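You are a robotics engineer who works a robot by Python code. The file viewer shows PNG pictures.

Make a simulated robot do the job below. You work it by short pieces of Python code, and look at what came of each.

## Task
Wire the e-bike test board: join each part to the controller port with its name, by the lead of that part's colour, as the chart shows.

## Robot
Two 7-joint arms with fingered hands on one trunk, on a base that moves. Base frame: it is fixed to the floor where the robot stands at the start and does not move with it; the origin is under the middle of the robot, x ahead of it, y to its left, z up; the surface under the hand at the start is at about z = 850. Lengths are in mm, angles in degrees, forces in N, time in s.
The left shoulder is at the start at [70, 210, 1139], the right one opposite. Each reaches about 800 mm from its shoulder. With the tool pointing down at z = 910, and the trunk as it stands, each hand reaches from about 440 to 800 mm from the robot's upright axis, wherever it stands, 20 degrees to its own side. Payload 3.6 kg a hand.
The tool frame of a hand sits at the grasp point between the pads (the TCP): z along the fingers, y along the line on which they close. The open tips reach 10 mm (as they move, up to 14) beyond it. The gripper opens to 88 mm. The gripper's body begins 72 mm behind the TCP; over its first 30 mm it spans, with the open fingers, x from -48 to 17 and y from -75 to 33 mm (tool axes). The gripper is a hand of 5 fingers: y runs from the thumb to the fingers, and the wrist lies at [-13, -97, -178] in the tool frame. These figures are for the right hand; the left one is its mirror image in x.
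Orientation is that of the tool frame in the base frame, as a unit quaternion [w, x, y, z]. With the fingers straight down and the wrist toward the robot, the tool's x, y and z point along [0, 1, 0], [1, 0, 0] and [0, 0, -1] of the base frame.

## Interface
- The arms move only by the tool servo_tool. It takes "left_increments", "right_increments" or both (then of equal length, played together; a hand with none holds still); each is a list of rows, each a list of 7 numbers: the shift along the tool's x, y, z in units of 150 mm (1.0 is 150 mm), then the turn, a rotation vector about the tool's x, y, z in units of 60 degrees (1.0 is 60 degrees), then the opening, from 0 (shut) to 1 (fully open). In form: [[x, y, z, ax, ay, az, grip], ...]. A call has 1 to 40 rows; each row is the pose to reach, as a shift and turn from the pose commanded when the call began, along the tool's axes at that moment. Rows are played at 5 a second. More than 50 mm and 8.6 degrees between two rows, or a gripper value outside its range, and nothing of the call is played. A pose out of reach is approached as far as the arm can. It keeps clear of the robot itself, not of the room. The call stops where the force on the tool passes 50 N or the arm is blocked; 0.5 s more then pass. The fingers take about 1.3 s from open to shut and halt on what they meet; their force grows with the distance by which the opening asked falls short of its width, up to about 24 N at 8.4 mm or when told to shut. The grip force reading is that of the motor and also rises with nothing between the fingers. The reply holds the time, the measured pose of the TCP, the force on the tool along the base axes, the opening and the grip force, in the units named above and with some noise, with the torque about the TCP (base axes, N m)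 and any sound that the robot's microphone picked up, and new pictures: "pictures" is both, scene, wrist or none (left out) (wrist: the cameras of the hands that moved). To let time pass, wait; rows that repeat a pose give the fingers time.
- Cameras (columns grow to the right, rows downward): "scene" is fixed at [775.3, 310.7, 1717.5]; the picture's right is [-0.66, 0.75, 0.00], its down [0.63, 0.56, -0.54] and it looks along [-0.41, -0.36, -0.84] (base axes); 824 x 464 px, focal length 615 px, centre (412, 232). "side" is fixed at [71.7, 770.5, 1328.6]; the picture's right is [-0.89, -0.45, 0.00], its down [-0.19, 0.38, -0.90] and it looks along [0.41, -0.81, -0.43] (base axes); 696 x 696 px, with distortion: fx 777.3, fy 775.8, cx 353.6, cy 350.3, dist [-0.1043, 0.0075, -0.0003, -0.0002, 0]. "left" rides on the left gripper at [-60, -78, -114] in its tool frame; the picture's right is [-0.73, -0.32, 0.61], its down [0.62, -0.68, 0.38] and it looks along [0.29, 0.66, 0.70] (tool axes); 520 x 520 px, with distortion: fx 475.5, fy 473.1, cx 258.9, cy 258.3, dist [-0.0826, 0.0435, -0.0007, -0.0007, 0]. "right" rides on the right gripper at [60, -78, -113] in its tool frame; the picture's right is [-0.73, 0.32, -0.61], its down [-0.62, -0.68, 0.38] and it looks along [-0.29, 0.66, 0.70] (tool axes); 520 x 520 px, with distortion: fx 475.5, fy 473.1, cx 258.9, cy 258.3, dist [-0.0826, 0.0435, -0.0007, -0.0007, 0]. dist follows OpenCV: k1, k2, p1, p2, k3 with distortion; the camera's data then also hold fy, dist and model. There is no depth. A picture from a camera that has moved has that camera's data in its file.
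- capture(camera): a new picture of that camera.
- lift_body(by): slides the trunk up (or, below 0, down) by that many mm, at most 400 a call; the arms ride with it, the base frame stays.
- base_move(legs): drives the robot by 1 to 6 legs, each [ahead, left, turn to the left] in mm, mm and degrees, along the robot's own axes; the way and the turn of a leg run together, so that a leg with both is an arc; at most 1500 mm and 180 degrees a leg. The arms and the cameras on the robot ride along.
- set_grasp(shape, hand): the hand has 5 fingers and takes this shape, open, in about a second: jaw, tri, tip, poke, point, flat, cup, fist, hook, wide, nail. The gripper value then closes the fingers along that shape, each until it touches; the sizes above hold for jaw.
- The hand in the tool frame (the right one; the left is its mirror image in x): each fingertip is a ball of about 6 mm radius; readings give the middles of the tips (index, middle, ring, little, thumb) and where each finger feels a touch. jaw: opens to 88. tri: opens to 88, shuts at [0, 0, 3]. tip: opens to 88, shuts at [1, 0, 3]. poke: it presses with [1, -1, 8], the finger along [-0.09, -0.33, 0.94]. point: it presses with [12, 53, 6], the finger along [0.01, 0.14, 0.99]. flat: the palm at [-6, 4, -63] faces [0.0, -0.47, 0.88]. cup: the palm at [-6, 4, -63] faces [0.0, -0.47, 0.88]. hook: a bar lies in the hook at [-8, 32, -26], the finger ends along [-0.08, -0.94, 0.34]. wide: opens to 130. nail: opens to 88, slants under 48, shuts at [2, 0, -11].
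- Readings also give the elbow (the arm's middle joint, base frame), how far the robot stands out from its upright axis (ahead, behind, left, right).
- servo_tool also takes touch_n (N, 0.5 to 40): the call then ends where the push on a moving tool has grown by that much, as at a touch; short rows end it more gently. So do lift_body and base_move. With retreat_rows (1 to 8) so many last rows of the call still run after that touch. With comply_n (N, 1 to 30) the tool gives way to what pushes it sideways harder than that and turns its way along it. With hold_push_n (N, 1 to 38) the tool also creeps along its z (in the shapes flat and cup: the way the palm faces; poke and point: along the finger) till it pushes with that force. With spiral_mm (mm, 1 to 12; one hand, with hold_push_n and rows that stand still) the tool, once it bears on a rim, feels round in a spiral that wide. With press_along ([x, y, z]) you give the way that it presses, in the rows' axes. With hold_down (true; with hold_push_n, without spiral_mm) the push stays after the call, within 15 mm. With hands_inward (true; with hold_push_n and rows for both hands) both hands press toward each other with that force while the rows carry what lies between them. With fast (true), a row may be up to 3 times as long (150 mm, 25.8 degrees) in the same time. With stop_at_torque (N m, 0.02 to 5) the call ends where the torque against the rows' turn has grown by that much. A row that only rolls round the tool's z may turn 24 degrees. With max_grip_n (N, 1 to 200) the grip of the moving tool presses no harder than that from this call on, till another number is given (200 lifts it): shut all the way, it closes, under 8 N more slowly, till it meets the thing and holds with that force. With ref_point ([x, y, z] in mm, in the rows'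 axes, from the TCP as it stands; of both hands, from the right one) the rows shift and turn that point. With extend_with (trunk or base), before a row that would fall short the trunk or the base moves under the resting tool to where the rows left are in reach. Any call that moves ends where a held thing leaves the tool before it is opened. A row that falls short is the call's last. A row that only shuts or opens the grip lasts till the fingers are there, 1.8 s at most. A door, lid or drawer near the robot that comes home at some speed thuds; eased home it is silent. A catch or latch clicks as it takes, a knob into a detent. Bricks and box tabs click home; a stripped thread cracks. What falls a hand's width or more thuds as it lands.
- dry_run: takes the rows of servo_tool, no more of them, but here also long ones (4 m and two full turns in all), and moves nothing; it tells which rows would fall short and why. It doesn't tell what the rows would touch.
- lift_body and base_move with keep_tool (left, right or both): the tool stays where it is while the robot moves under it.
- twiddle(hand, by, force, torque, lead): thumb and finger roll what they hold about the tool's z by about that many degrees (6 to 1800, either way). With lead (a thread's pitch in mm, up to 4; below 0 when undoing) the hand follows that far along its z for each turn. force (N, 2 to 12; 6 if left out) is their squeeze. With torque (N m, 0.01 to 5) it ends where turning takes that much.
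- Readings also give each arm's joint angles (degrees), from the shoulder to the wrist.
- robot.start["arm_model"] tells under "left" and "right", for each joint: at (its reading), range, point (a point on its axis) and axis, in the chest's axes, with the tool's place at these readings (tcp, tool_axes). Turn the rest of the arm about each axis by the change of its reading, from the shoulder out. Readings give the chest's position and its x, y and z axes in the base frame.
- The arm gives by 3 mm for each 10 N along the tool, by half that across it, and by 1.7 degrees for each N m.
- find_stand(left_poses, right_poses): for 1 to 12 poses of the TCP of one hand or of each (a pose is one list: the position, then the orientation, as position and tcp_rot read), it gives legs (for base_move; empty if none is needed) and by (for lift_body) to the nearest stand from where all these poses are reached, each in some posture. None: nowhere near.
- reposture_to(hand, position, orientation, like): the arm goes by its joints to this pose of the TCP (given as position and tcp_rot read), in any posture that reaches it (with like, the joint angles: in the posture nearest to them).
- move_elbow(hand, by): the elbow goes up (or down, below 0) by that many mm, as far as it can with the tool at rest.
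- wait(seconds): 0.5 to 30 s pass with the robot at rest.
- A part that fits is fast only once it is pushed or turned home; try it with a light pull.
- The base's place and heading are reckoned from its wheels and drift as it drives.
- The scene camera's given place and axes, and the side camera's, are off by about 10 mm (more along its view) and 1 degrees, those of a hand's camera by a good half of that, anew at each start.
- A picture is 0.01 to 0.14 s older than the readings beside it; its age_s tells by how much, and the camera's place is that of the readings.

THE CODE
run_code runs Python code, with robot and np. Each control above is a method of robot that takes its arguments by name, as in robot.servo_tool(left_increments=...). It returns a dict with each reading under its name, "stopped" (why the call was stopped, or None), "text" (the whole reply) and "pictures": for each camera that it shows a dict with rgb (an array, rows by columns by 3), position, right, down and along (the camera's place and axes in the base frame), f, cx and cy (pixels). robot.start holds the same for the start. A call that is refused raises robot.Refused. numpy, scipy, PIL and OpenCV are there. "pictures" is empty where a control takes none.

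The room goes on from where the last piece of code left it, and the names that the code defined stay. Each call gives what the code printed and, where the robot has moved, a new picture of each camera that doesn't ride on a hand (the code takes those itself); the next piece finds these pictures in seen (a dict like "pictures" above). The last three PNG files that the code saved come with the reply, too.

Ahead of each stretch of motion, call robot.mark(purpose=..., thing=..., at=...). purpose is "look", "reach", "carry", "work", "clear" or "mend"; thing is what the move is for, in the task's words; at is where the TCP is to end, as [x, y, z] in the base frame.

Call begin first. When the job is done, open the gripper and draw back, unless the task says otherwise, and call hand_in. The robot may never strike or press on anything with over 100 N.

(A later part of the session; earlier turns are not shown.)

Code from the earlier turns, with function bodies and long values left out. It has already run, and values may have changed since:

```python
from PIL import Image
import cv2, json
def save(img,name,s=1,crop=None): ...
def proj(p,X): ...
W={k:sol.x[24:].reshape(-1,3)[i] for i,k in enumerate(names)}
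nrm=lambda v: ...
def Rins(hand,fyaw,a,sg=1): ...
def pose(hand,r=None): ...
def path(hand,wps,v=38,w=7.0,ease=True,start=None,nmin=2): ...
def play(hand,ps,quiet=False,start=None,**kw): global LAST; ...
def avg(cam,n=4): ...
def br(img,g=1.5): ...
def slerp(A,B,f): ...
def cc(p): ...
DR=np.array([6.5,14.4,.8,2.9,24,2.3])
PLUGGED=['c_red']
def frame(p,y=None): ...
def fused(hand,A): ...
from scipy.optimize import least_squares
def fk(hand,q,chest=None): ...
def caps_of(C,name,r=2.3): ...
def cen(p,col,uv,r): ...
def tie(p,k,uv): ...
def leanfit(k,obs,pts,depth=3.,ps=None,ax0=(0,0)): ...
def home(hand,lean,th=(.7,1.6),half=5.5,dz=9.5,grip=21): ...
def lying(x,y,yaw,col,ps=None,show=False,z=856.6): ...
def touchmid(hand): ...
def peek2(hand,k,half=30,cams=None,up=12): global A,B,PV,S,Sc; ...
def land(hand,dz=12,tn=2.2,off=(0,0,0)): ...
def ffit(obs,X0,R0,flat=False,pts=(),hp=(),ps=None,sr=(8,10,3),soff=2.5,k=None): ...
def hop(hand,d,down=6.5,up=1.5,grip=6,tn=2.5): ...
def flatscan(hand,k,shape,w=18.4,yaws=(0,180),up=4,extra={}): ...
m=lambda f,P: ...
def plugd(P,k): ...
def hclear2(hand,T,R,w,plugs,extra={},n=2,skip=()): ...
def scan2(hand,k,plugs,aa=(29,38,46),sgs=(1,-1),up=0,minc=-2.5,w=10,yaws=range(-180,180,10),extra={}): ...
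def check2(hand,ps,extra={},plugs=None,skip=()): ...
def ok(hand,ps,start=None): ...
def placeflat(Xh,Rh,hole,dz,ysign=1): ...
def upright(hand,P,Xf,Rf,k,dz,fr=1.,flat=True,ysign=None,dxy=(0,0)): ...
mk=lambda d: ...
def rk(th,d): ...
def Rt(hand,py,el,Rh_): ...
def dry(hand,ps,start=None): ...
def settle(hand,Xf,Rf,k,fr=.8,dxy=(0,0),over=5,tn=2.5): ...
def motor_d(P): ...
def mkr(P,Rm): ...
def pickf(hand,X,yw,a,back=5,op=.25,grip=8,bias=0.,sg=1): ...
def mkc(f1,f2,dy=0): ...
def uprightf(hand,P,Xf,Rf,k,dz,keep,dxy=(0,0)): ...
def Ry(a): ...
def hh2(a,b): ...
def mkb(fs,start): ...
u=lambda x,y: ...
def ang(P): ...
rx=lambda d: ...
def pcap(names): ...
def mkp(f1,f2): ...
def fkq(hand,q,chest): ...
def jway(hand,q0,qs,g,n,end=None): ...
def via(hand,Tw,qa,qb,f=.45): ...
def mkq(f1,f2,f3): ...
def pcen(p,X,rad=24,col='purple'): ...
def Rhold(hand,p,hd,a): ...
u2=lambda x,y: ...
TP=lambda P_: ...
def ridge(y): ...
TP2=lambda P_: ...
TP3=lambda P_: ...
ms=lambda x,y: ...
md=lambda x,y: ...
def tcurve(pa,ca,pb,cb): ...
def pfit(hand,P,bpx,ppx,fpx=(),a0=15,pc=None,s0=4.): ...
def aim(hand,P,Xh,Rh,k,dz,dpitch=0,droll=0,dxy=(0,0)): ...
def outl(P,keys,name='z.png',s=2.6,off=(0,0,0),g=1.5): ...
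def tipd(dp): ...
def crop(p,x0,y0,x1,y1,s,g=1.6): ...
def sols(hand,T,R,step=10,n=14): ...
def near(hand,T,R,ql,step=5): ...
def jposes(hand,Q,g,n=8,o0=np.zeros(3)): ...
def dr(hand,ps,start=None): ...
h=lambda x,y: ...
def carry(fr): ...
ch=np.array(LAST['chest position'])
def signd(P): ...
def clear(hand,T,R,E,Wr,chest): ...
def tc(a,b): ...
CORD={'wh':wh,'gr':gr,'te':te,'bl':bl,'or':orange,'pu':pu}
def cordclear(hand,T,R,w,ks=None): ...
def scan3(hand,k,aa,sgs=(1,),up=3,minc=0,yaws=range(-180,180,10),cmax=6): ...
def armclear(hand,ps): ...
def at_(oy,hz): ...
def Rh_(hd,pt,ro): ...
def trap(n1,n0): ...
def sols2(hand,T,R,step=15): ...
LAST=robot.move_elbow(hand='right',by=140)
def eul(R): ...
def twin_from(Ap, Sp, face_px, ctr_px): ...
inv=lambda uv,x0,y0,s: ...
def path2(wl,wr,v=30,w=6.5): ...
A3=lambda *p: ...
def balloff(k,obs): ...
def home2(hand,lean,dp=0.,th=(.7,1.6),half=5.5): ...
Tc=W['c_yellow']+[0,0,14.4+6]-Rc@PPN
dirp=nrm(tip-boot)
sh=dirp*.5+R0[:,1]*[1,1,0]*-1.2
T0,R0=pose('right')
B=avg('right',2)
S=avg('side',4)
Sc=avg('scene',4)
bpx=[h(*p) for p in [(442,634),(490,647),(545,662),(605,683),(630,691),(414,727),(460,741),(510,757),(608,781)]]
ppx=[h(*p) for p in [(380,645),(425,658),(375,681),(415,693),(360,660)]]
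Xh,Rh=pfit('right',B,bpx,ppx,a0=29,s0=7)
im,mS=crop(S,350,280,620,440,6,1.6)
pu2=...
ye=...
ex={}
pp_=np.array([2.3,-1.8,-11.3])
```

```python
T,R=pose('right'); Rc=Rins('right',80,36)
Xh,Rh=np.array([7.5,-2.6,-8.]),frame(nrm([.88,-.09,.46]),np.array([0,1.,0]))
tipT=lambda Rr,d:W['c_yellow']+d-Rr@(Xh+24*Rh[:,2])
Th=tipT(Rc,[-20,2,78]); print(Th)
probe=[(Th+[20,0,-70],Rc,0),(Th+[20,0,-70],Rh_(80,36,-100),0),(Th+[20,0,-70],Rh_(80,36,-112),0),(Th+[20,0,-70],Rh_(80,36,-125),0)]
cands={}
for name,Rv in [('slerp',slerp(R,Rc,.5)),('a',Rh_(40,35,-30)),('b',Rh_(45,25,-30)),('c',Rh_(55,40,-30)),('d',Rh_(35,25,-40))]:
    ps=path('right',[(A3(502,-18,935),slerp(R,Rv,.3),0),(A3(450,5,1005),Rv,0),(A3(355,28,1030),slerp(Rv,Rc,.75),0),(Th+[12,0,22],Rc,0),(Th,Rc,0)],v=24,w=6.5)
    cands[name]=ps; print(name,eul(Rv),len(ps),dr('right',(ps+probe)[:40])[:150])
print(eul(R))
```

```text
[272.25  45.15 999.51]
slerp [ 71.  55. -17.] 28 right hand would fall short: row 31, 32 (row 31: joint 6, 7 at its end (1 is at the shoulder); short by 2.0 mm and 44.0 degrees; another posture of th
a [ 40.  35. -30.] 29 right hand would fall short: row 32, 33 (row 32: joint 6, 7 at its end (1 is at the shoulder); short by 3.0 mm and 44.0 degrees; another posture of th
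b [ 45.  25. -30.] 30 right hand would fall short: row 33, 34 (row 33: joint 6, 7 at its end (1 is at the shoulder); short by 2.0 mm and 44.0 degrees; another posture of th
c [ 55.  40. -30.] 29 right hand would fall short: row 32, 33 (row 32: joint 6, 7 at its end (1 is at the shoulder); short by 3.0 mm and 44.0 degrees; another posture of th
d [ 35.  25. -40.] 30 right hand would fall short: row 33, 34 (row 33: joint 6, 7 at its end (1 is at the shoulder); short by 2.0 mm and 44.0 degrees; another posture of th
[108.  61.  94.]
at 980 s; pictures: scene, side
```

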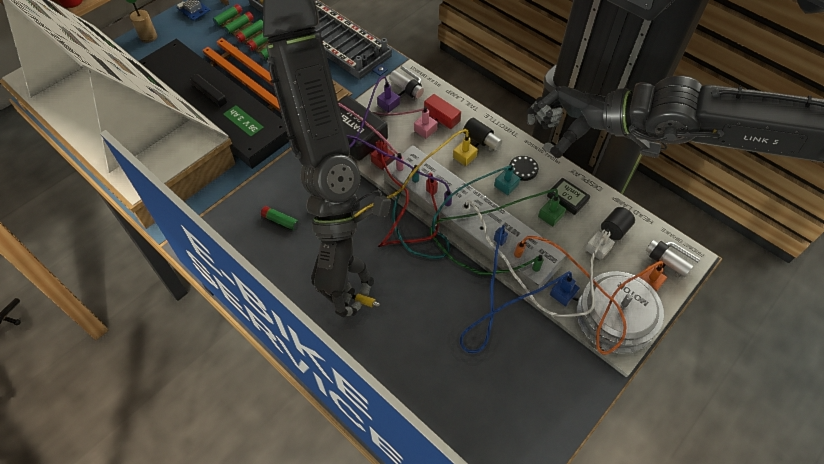

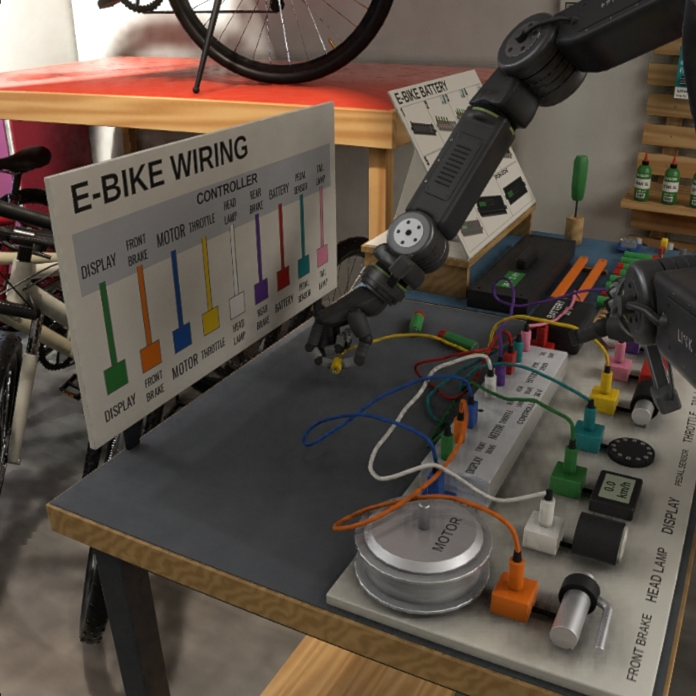

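```python
qn=np.array(LAST['right_joint angles']); qe=near('right',Th,Rc,np.array([55,32,-112,100,-45,38,3])); print(qe.round())
def wq(P,q3,q5,q6,q7,q0):
    r=least_squares(lambda x:fk('right',np.array([x[0],x[1],q3,x[2],q5,q6,q7]),ch)[0]-P,[q0[0],q0[1],q0[3]]).x
    return fk('right',np.array([r[0],r[1],q3,r[2],q5,q6,q7]),ch)[1]
cands={}
for q6m in (18,28,38):
  for q3m in (-125,-110):
    Ps=[A3(505,-20,925),A3(480,-5,975),A3(440,10,1010),A3(385,25,1030),A3(325,38,1030)]; fs=[.12,.3,.5,.7,.88]
    wp=[]
    for P,f in zip(Ps,fs):
        q=qn*(1-f)+qe*f; b=np.sin(np.pi*min(1,f*1.2))**.7; wp.append((P,wq(P,q[2]+(q3m-q[2])*b,q[4],max(q[5],q6m*min(1,f*5)),q[6],q),0))
    ps=path('right',wp+[(Th+[8,0,16],Rc,0),(Th,Rc,0)],v=26,w=7)
    cands[q6m,q3m]=ps; print(q6m,q3m,[eul(w_[1]).tolist() for w_ in wp],len(ps),dr('right',(ps+probe)[:40])[:130])
```

```text
[  65.   34. -114.  108.  -46.   32.   18.]
18 -125 [[98.0, 63.0, 68.0], [78.0, 61.0, 22.0], [65.0, 55.0, -21.0], [67.0, 46.0, -54.0], [73.0, 38.0, -76.0]] 26 right hand would fall short: row 29, 30 (row 29: joint 6, 7 at its end (1 is at the shoulder); short by 2.0 mm and 44.0 degrees; a
18 -110 [[95.0, 57.0, 71.0], [78.0, 53.0, 34.0], [67.0, 49.0, -7.0], [66.0, 43.0, -45.0], [73.0, 38.0, -76.0]] 26 right hand would fall short: row 29, 30 (row 29: joint 6, 7 at its end (1 is at the shoulder); short by 2.0 mm and 44.0 degrees; a
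28 -125 [[92.0, 61.0, 64.0], [73.0, 54.0, 21.0], [68.0, 50.0, -17.0], [69.0, 45.0, -52.0], [73.0, 38.0, -76.0]] 26 right hand would fall short: row 29, 30 (row 29: joint 6, 7 at its end (1 is at the shoulder); short by 2.0 mm and 44.0 degrees; a
28 -110 [[90.0, 56.0, 68.0], [72.0, 47.0, 32.0], [68.0, 44.0, -5.0], [68.0, 42.0, -44.0], [73.0, 38.0, -76.0]] 27 right hand would fall short: row 30, 31 (row 30: joint 6, 7 at its end (1 is at the shoulder); short by 3.0 mm and 44.0 degrees; a
38 -125 [[85.0, 59.0, 59.0], [68.0, 47.0, 21.0], [70.0, 43.0, -14.0], [76.0, 42.0, -48.0], [81.0, 38.0, -75.0]] 27 right hand would fall short: row 30, 31 (row 30: joint 6, 7 at its end (1 is at the shoulder); short by 3.0 mm and 44.0 degrees; a
38 -110 [[84.0, 54.0, 64.0], [66.0, 41.0, 31.0], [68.0, 37.0, -3.0], [74.0, 37.0, -41.0], [81.0, 38.0, -75.0]] 28 right hand would fall short: row 31, 32 (row 31: joint 6, 7 at its end (1 is at the shoulder); short by 2.0 mm and 44.0 degrees; a
at 980 s; pictures: scene, side
```

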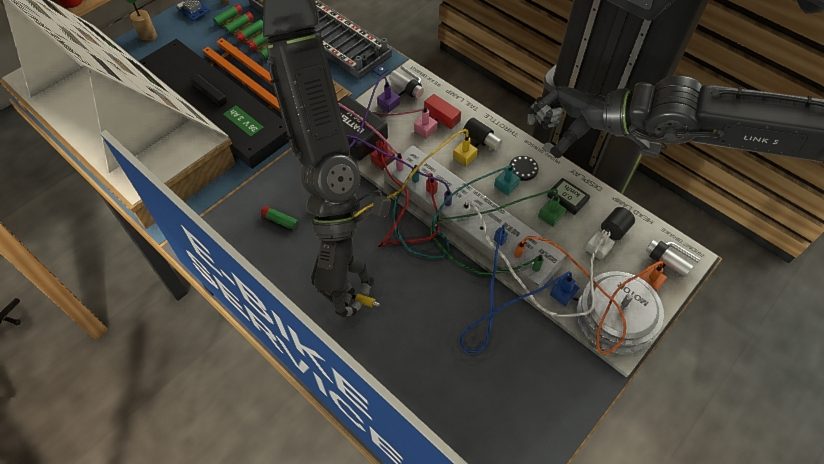

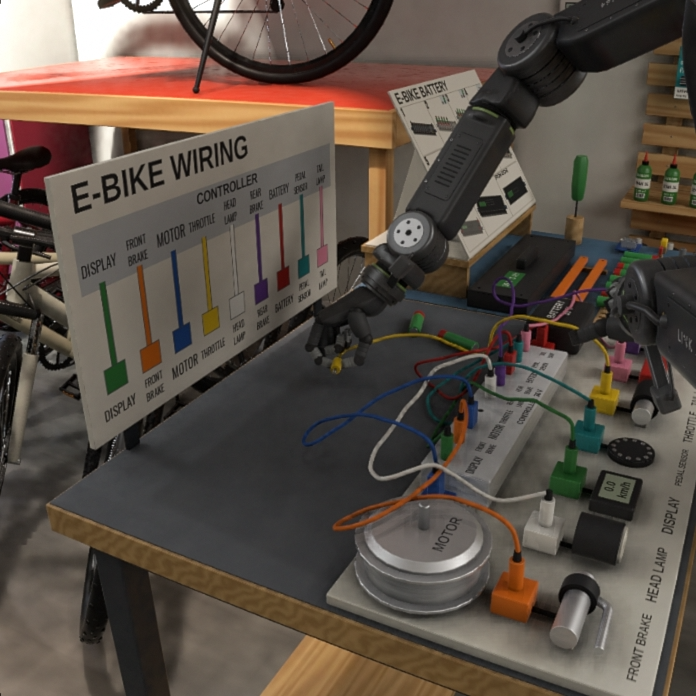

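```python
cands={}
for nm,v1,v2,v3 in [('a',(75,40,40),(62,22,0),(72,24,-50)),('b',(70,35,35),(60,12,0),(72,18,-50)),('c',(80,35,50),(70,15,10),(78,20,-45)),('d',(85,40,60),(80,20,20),(84,22,-40)),('e',(60,40,30),(50,15,0),(70,15,-45))]:
    wp=[(A3(500,-18,940),Rh_(*v1),0),(A3(460,0,1015),Rh_(*v2),0),(A3(375,28,1045),Rh_(*v3),0),(Th+[14,0,24],Rc,0),(Th,Rc,0)]
    ps=path('right',wp,v=28,w=7.5); cands[nm]=ps; print(nm,len(ps),dr('right',(ps+probe)[:40])[:130])
```

```text
a 27 right hand would fall short: row 30, 31 (row 30: joint 6, 7 at its end (1 is at the shoulder); short by 3.0 mm and 44.0 degrees; a
b 28 right hand would fall short: row 31, 32 (row 31: joint 6, 7 at its end (1 is at the shoulder); short by 2.0 mm and 44.0 degrees; a
c 28 right hand would fall short: row 31, 32 (row 31: joint 6, 7 at its end (1 is at the shoulder); short by 2.0 mm and 44.0 degrees; a
d 27 right hand would fall short: row 30, 31 (row 30: joint 6, 7 at its end (1 is at the shoulder); short by 3.0 mm and 44.0 degrees; a
e 28 right hand would fall short: row 31, 32 (row 31: joint 6, 7 at its end (1 is at the shoulder); short by 2.0 mm and 44.0 degrees; a
at 980 s; pictures: scene, side
```

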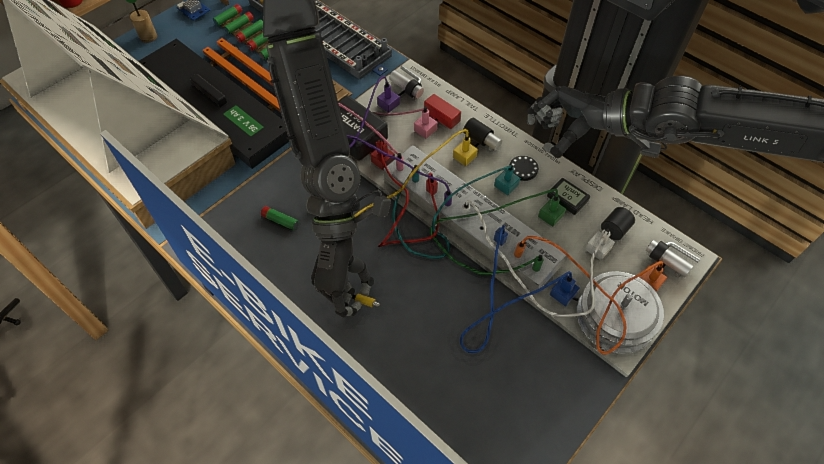

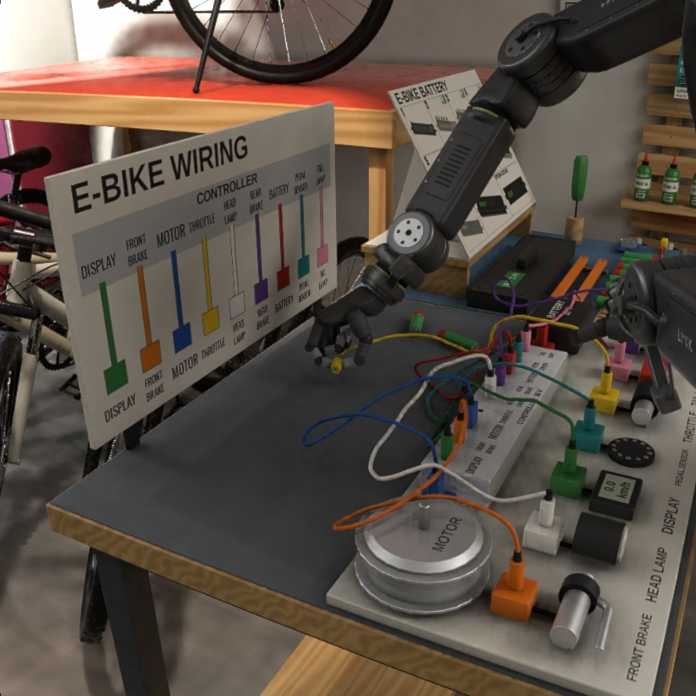

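```python
import inspect
a_=cands['a']
print(type(a_),len(a_))
for x in a_: 
    try: print(np.round(x[0],1), eul(x[1]) , x[2])
    except Exception as e: print(x)
S=avg('side',4); Sc=avg('scene',4); B=avg('right',3)
Image.fromarray(S['rgb']).resize((1392,1392),Image.LANCZOS).save('s.png')
Image.fromarray(Sc['rgb']).resize((1648,928),Image.LANCZOS).save('sc.png')
Image.fromarray(B['rgb']).resize((1040,1040),Image.LANCZOS).save('b.png')
print(pose('right'))
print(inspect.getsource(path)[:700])
```

```text
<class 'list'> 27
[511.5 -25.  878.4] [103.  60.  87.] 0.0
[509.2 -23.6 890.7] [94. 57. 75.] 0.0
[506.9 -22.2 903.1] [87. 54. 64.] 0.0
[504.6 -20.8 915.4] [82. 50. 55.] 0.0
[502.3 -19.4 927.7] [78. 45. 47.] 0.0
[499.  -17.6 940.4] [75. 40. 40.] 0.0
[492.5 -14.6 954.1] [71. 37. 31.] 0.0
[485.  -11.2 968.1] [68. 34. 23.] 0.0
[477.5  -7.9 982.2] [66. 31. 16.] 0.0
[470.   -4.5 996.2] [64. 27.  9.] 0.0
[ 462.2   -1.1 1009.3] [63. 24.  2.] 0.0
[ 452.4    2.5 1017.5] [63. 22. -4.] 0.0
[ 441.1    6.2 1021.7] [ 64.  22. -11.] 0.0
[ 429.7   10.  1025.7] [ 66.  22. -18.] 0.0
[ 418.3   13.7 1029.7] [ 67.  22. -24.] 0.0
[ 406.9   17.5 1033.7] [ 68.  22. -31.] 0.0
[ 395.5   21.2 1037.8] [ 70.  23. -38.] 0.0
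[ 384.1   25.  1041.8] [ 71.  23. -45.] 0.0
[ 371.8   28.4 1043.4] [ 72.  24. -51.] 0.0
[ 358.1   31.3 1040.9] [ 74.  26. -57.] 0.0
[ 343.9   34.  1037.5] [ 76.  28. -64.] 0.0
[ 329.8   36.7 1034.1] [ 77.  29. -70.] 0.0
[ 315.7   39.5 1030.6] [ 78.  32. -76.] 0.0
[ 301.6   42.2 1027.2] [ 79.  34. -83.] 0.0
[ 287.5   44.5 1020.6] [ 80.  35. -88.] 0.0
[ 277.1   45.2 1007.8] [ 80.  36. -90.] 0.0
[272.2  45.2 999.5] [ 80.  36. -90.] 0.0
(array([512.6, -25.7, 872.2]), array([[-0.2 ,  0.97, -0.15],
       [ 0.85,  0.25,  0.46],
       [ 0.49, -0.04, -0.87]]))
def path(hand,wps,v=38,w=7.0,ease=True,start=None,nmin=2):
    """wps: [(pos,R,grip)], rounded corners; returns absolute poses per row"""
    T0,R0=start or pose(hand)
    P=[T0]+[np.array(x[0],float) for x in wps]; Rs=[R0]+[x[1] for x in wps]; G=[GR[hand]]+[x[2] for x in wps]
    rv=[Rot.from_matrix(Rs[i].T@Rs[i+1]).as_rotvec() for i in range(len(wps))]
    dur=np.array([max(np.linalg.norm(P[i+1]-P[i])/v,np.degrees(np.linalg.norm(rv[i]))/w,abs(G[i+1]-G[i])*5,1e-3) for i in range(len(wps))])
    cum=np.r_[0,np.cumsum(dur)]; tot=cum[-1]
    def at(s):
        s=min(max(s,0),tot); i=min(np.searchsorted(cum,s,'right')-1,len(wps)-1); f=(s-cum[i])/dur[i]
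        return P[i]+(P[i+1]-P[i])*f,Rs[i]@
at 980 s; pictures: s.png, sc.png, b.png
```

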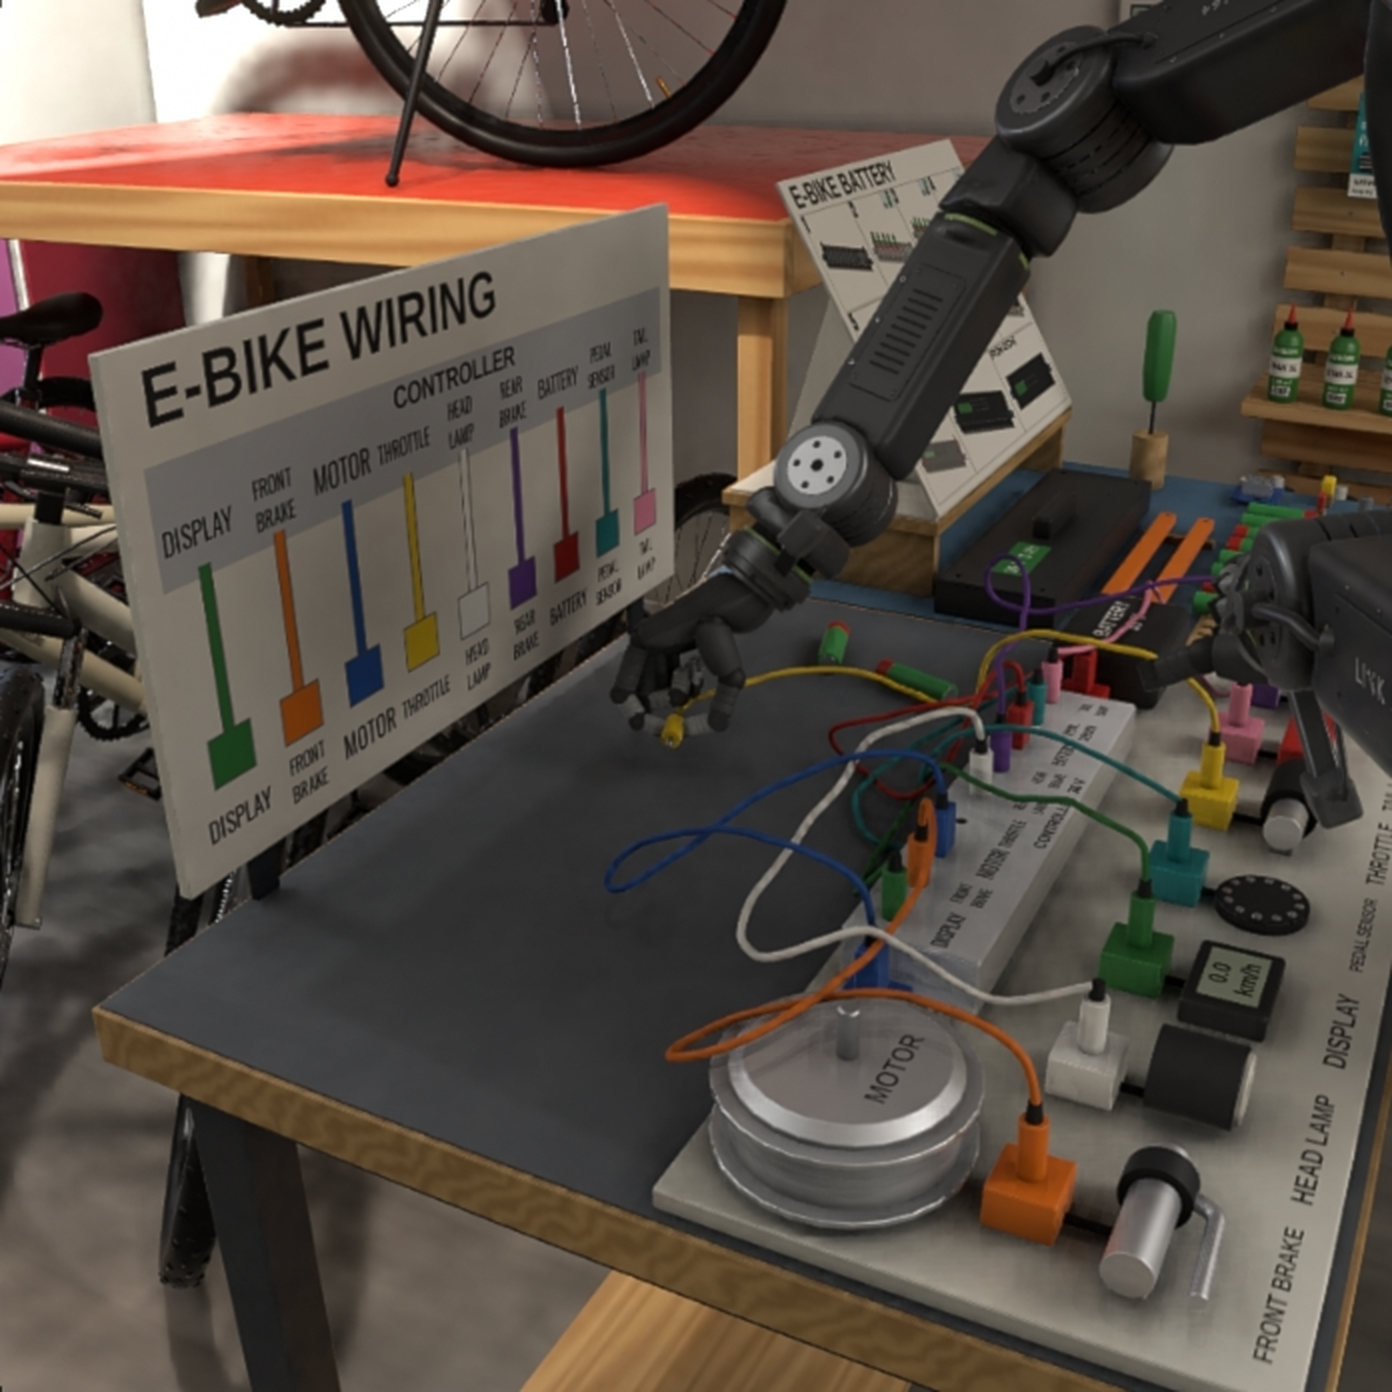

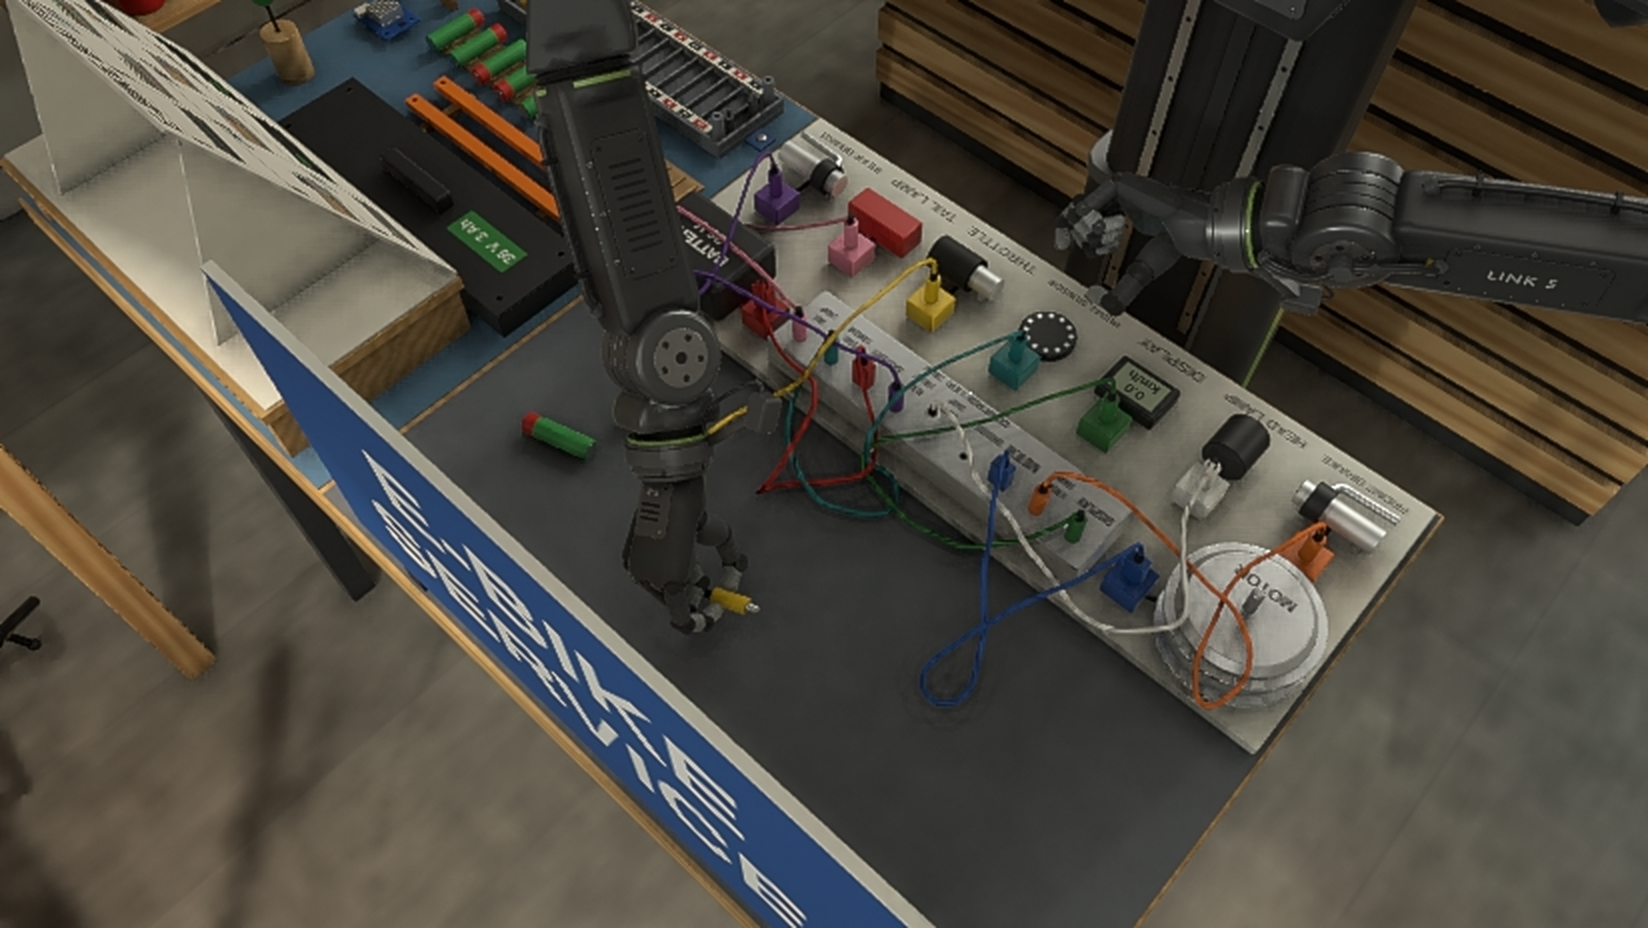

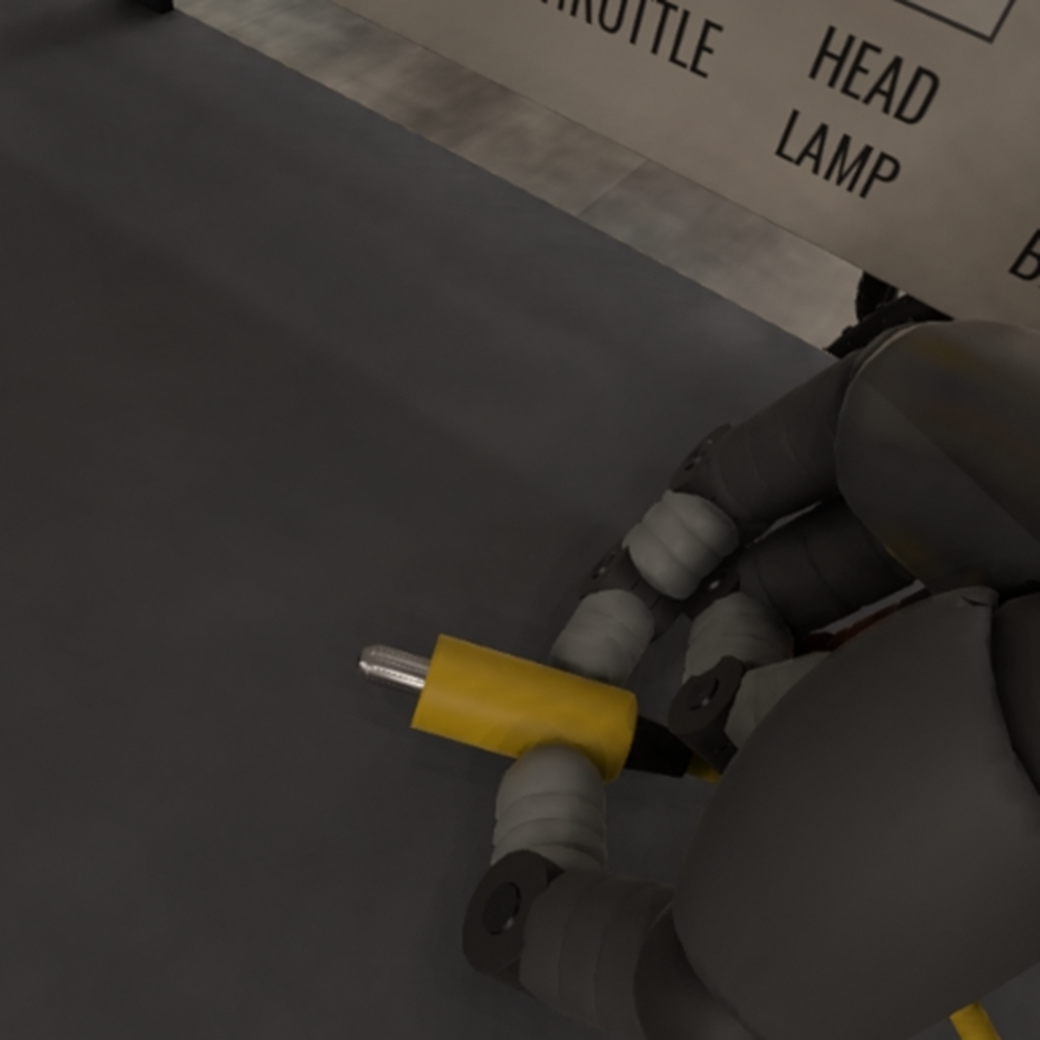

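```python
ps=cands['a']
print(check2('right',ps,ex))
if ok('right',ps):
    robot.mark(purpose='carry',thing='yellow lead plug to the controller THROTTLE port',at=[float(v) for v in tipT(Rc,np.array([0,0,-8.]))])
    r=play('right',ps[:24],max_grip_n=7)
    print(r['text'][:900])
S=avg('side',4); Sc=avg('scene',4); B=avg('right',3)
crop(S,330,200,696,520,3.5,1.4)[0]
def sv(im,n):
    (im if isinstance(im,Image.Image) else Image.fromarray(im)).save(n)
sv(crop(S,330,180,696,520,3.5,1.4)[0],'s.png'); sv(crop(Sc,280,60,680,380,3.5,1.4)[0],'sc.png'); Image.fromarray(br(B['rgb'],1.5)).resize((1040,1040),Image.LANCZOS).save('b.png')
```

```text
right 27 margin [50, 52, 54, 54, 54, 54, 54, 53, 48, 44, 39, 36, 34, 32, 32, 32, 32, 33, 35, 36, 38, 39, 40, 37, 35, 35, 35]
  clear [((6.2, 'pu_8', 71), 9), ((6.5, 'pu_8', 71), 10), ((7.6, 'pu_8', 71), 8), ((8.7, 'pu_8', 71), 11)]
None
every row is in reach
t 985.4 right pos [301.2, 41.1, 1028.7] F [0.3, 0.5, 0.1] M [0.03, 0.02, -0.04] w 7.4 gf 3.4 q [79.0, 30.7, -127.7, 106.9, -6.3, 30.7, -9.1] chest 1382.7 stopped None
   > right_touch: [[3.2, 4.1, -11.3], -, -, -, [2.9, -7.9, -11.0]]
   > right joints allow a turn about the tool's z of: [200.0, -50.0]
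time: 985.4
left_position: [181.6, 21.1, 1014.6]
left_tcp_rot: [0.119, 0.848, -0.212, 0.472]
left_force: [0.8, 0.5, -0.1]
left_moment: [-0.02, -0.01, -0.03]
left_gripper_width: 42.4
left_grasp_force: 0.1
left_shape: nail
left_fingertips: [[-0.7, 27.2, -10.3], [6.6, -2.8, -39.8], [21.2, -6.4, -47.8], [31.4, -7.2, -52.2], [-0.5, -29.0, -11.3]]
left_joint angles: [-28.1, 51.3, -52.3, 138.6, 10.6, -17.2, -78.0]
left_elbow: [-13.4, 432.6, 1190.2]
right_position: [301.2, 41.1, 1028.7]
right_tcp_rot: [0.343, -0.519, 0.712, 0.326]
right_force: [0.3, 0.5, 0.1]
right_moment: [0.03, 0.02, -0.04]
right_gripper_width: 7.4
right_grasp_force: 3.4
right_shape: nail
right_fingertips: [[3.2, 7.5, -10.5], [-6.4, -1.6, -48.9], [-21.4, -3.3, -54.2], [-31.9, -3.7, -59.4], [2.6, -12.6, -11.3]]
right_touch: [[3.2, 4.1, -11.3], -, -, -, [2.9, -7.9, -11.0]]
right_joint angles: [79.0, 30.7, -127.7, 106.9, -6.3, 30
at 986 s; pictures: scene, side, s.png, sc.png, b.png
```

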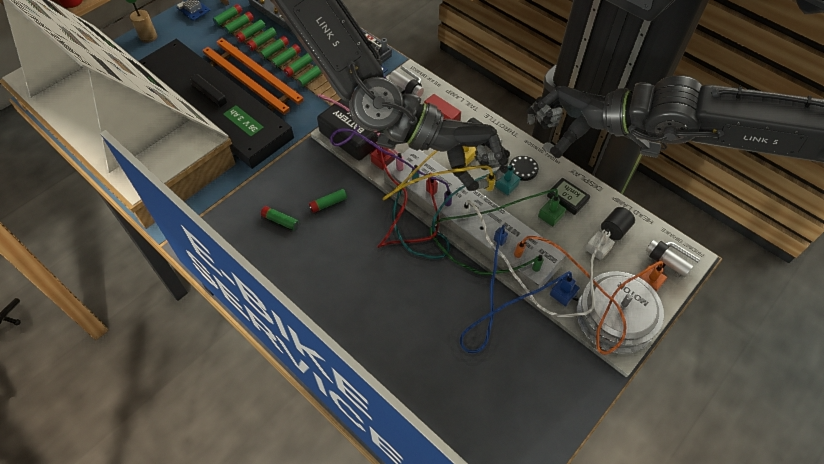

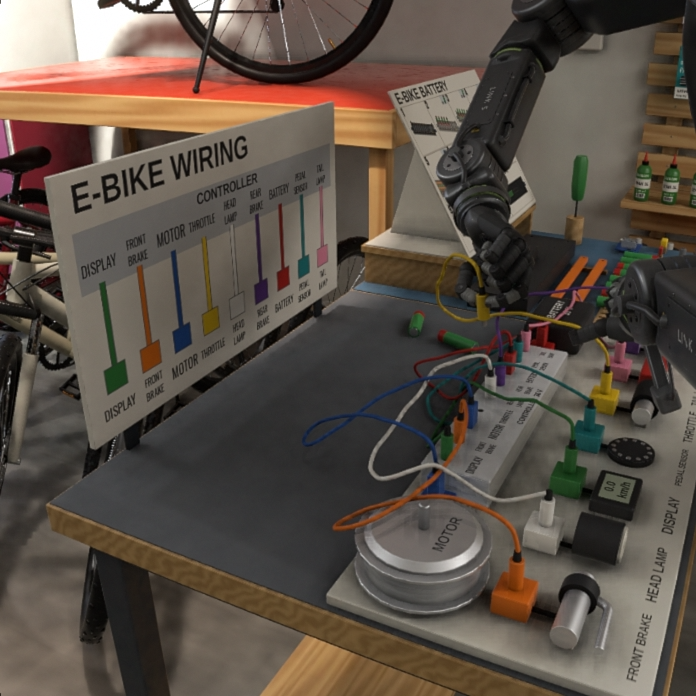

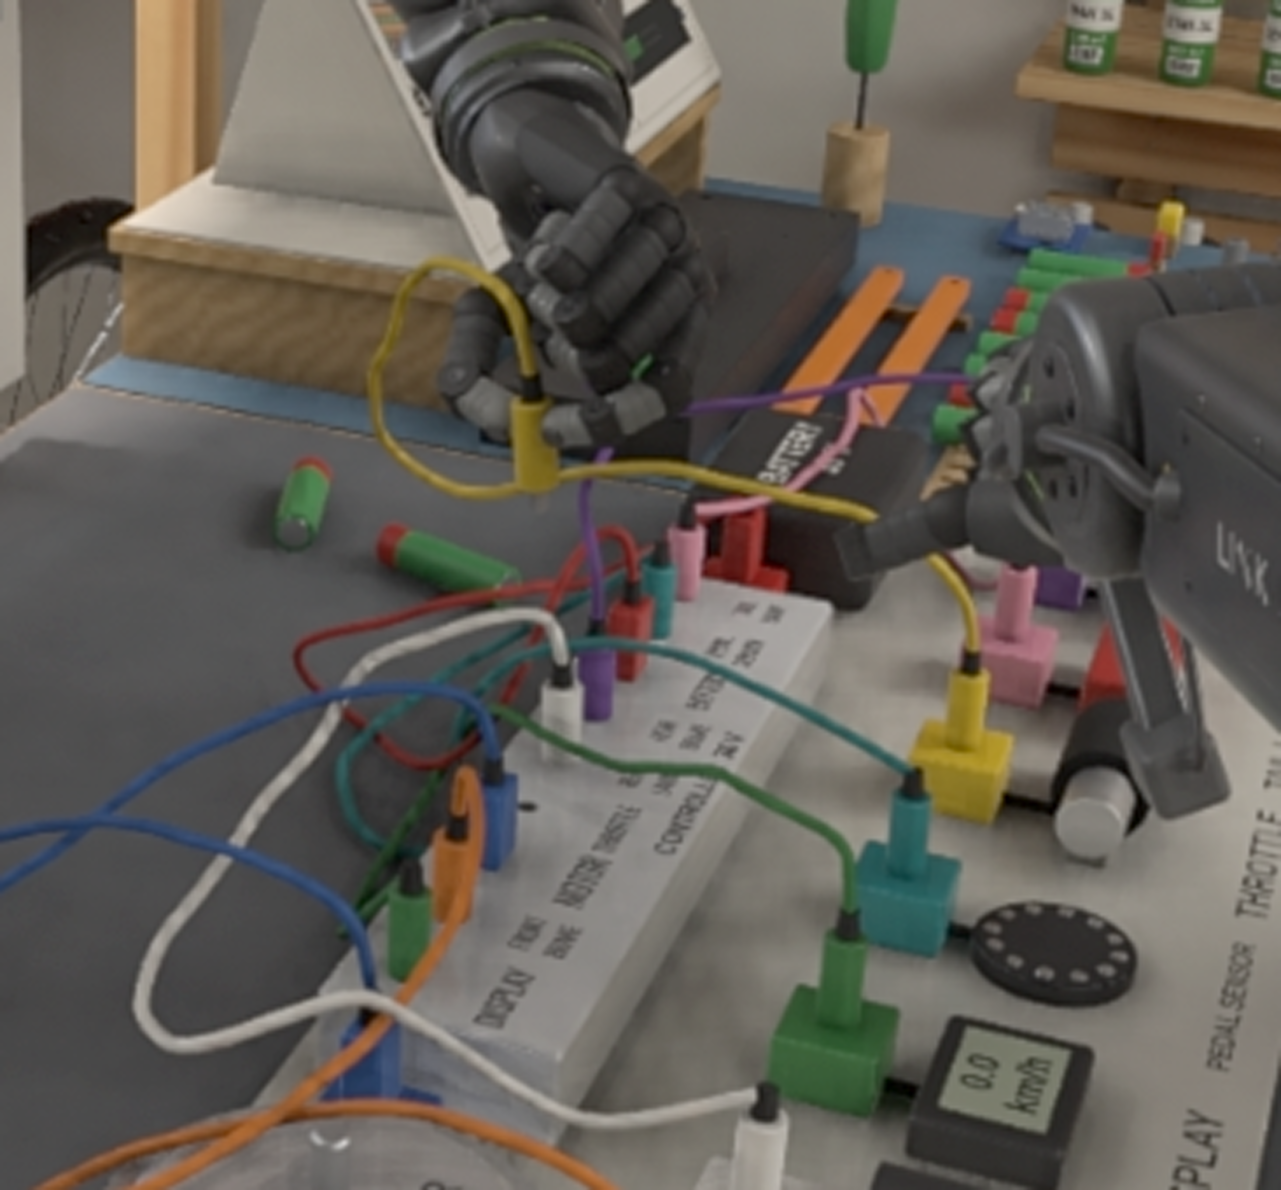

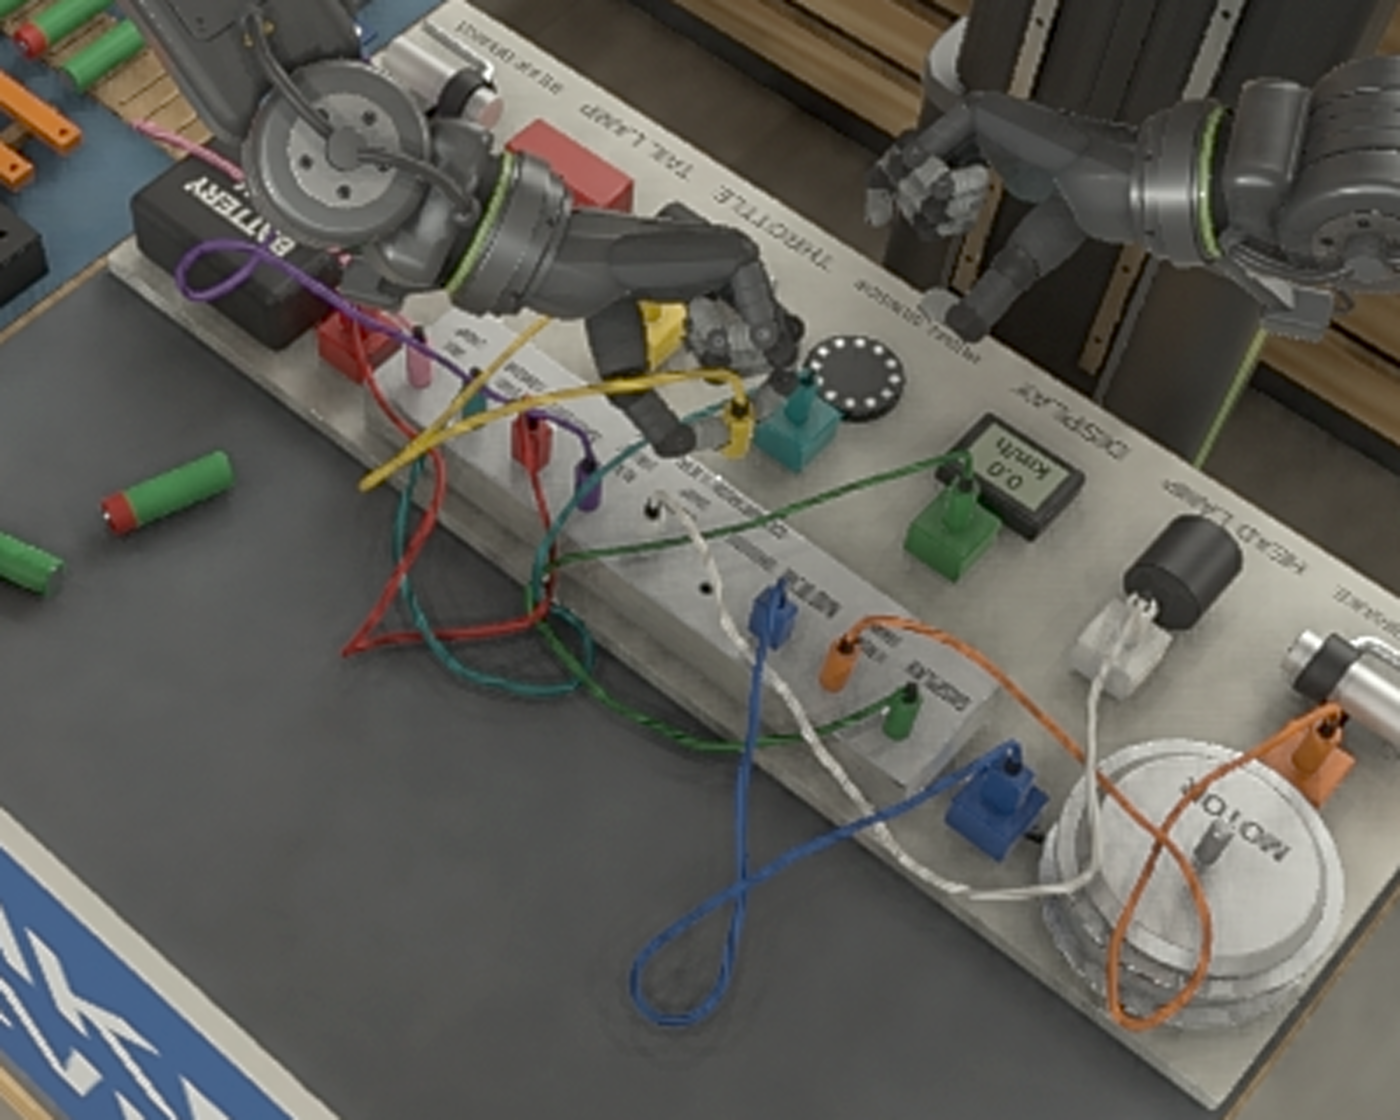

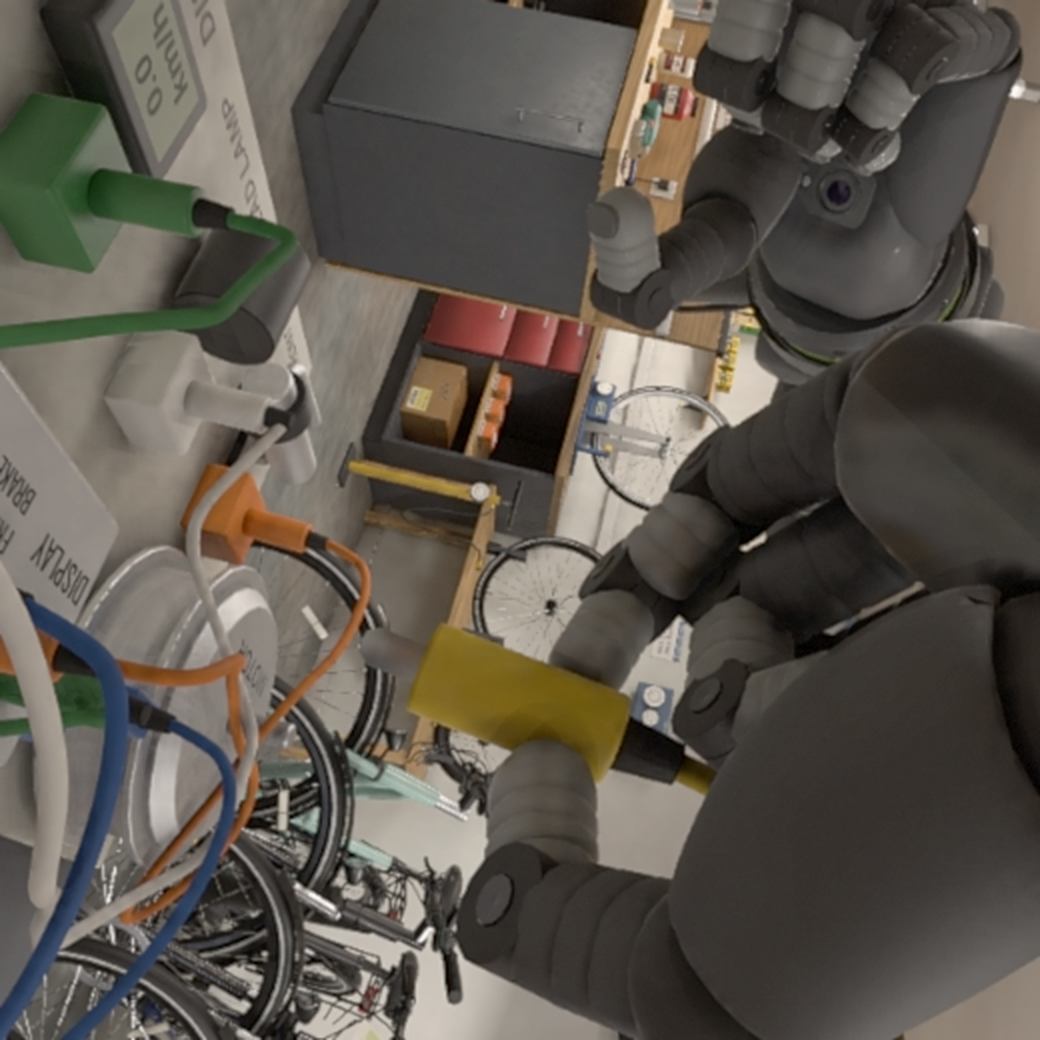

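```python
A=avg('left',3)
T,R=fused('right',B); print(T,eul(R))
X0=T+R@Xh; R0=R@Rh
ims=[];MP=[]
for j,p in enumerate((B,S,Sc,A)):
    q=cc(p); kk=p['f']/np.linalg.norm(X0-q['position']); c=proj(q,X0); s=480/(2*32*kk)
    M=np.array([[s,0,240-s*c[0]],[0,s,240-s*c[1]]]); im=cv2.warpAffine(br(p['rgb'],1.5),M,(480,480),flags=cv2.INTER_CUBIC)
    ims.append(im); MP.append(lambda x,y,j=j,s=s,c=c:np.array([(x-480*j-240)/s+c[0],(y-240)/s+c[1]]))
Image.fromarray(np.hstack(ims)).save('p.png'); Image.fromarray(br(A['rgb'],1.5)).resize((1040,1040),Image.LANCZOS).save('a.png')
print(X0,R0[:,2]); print(DR)
```

```text
[ 301.16   41.76 1028.51] [ 80.  34. -83.]
[ 300.76   30.69 1026.45] [-0.04 -0.1  -0.99]
[ 6.5 14.4  0.8  2.9 24.   2.3]
at 986 s; pictures: p.png, a.png
```

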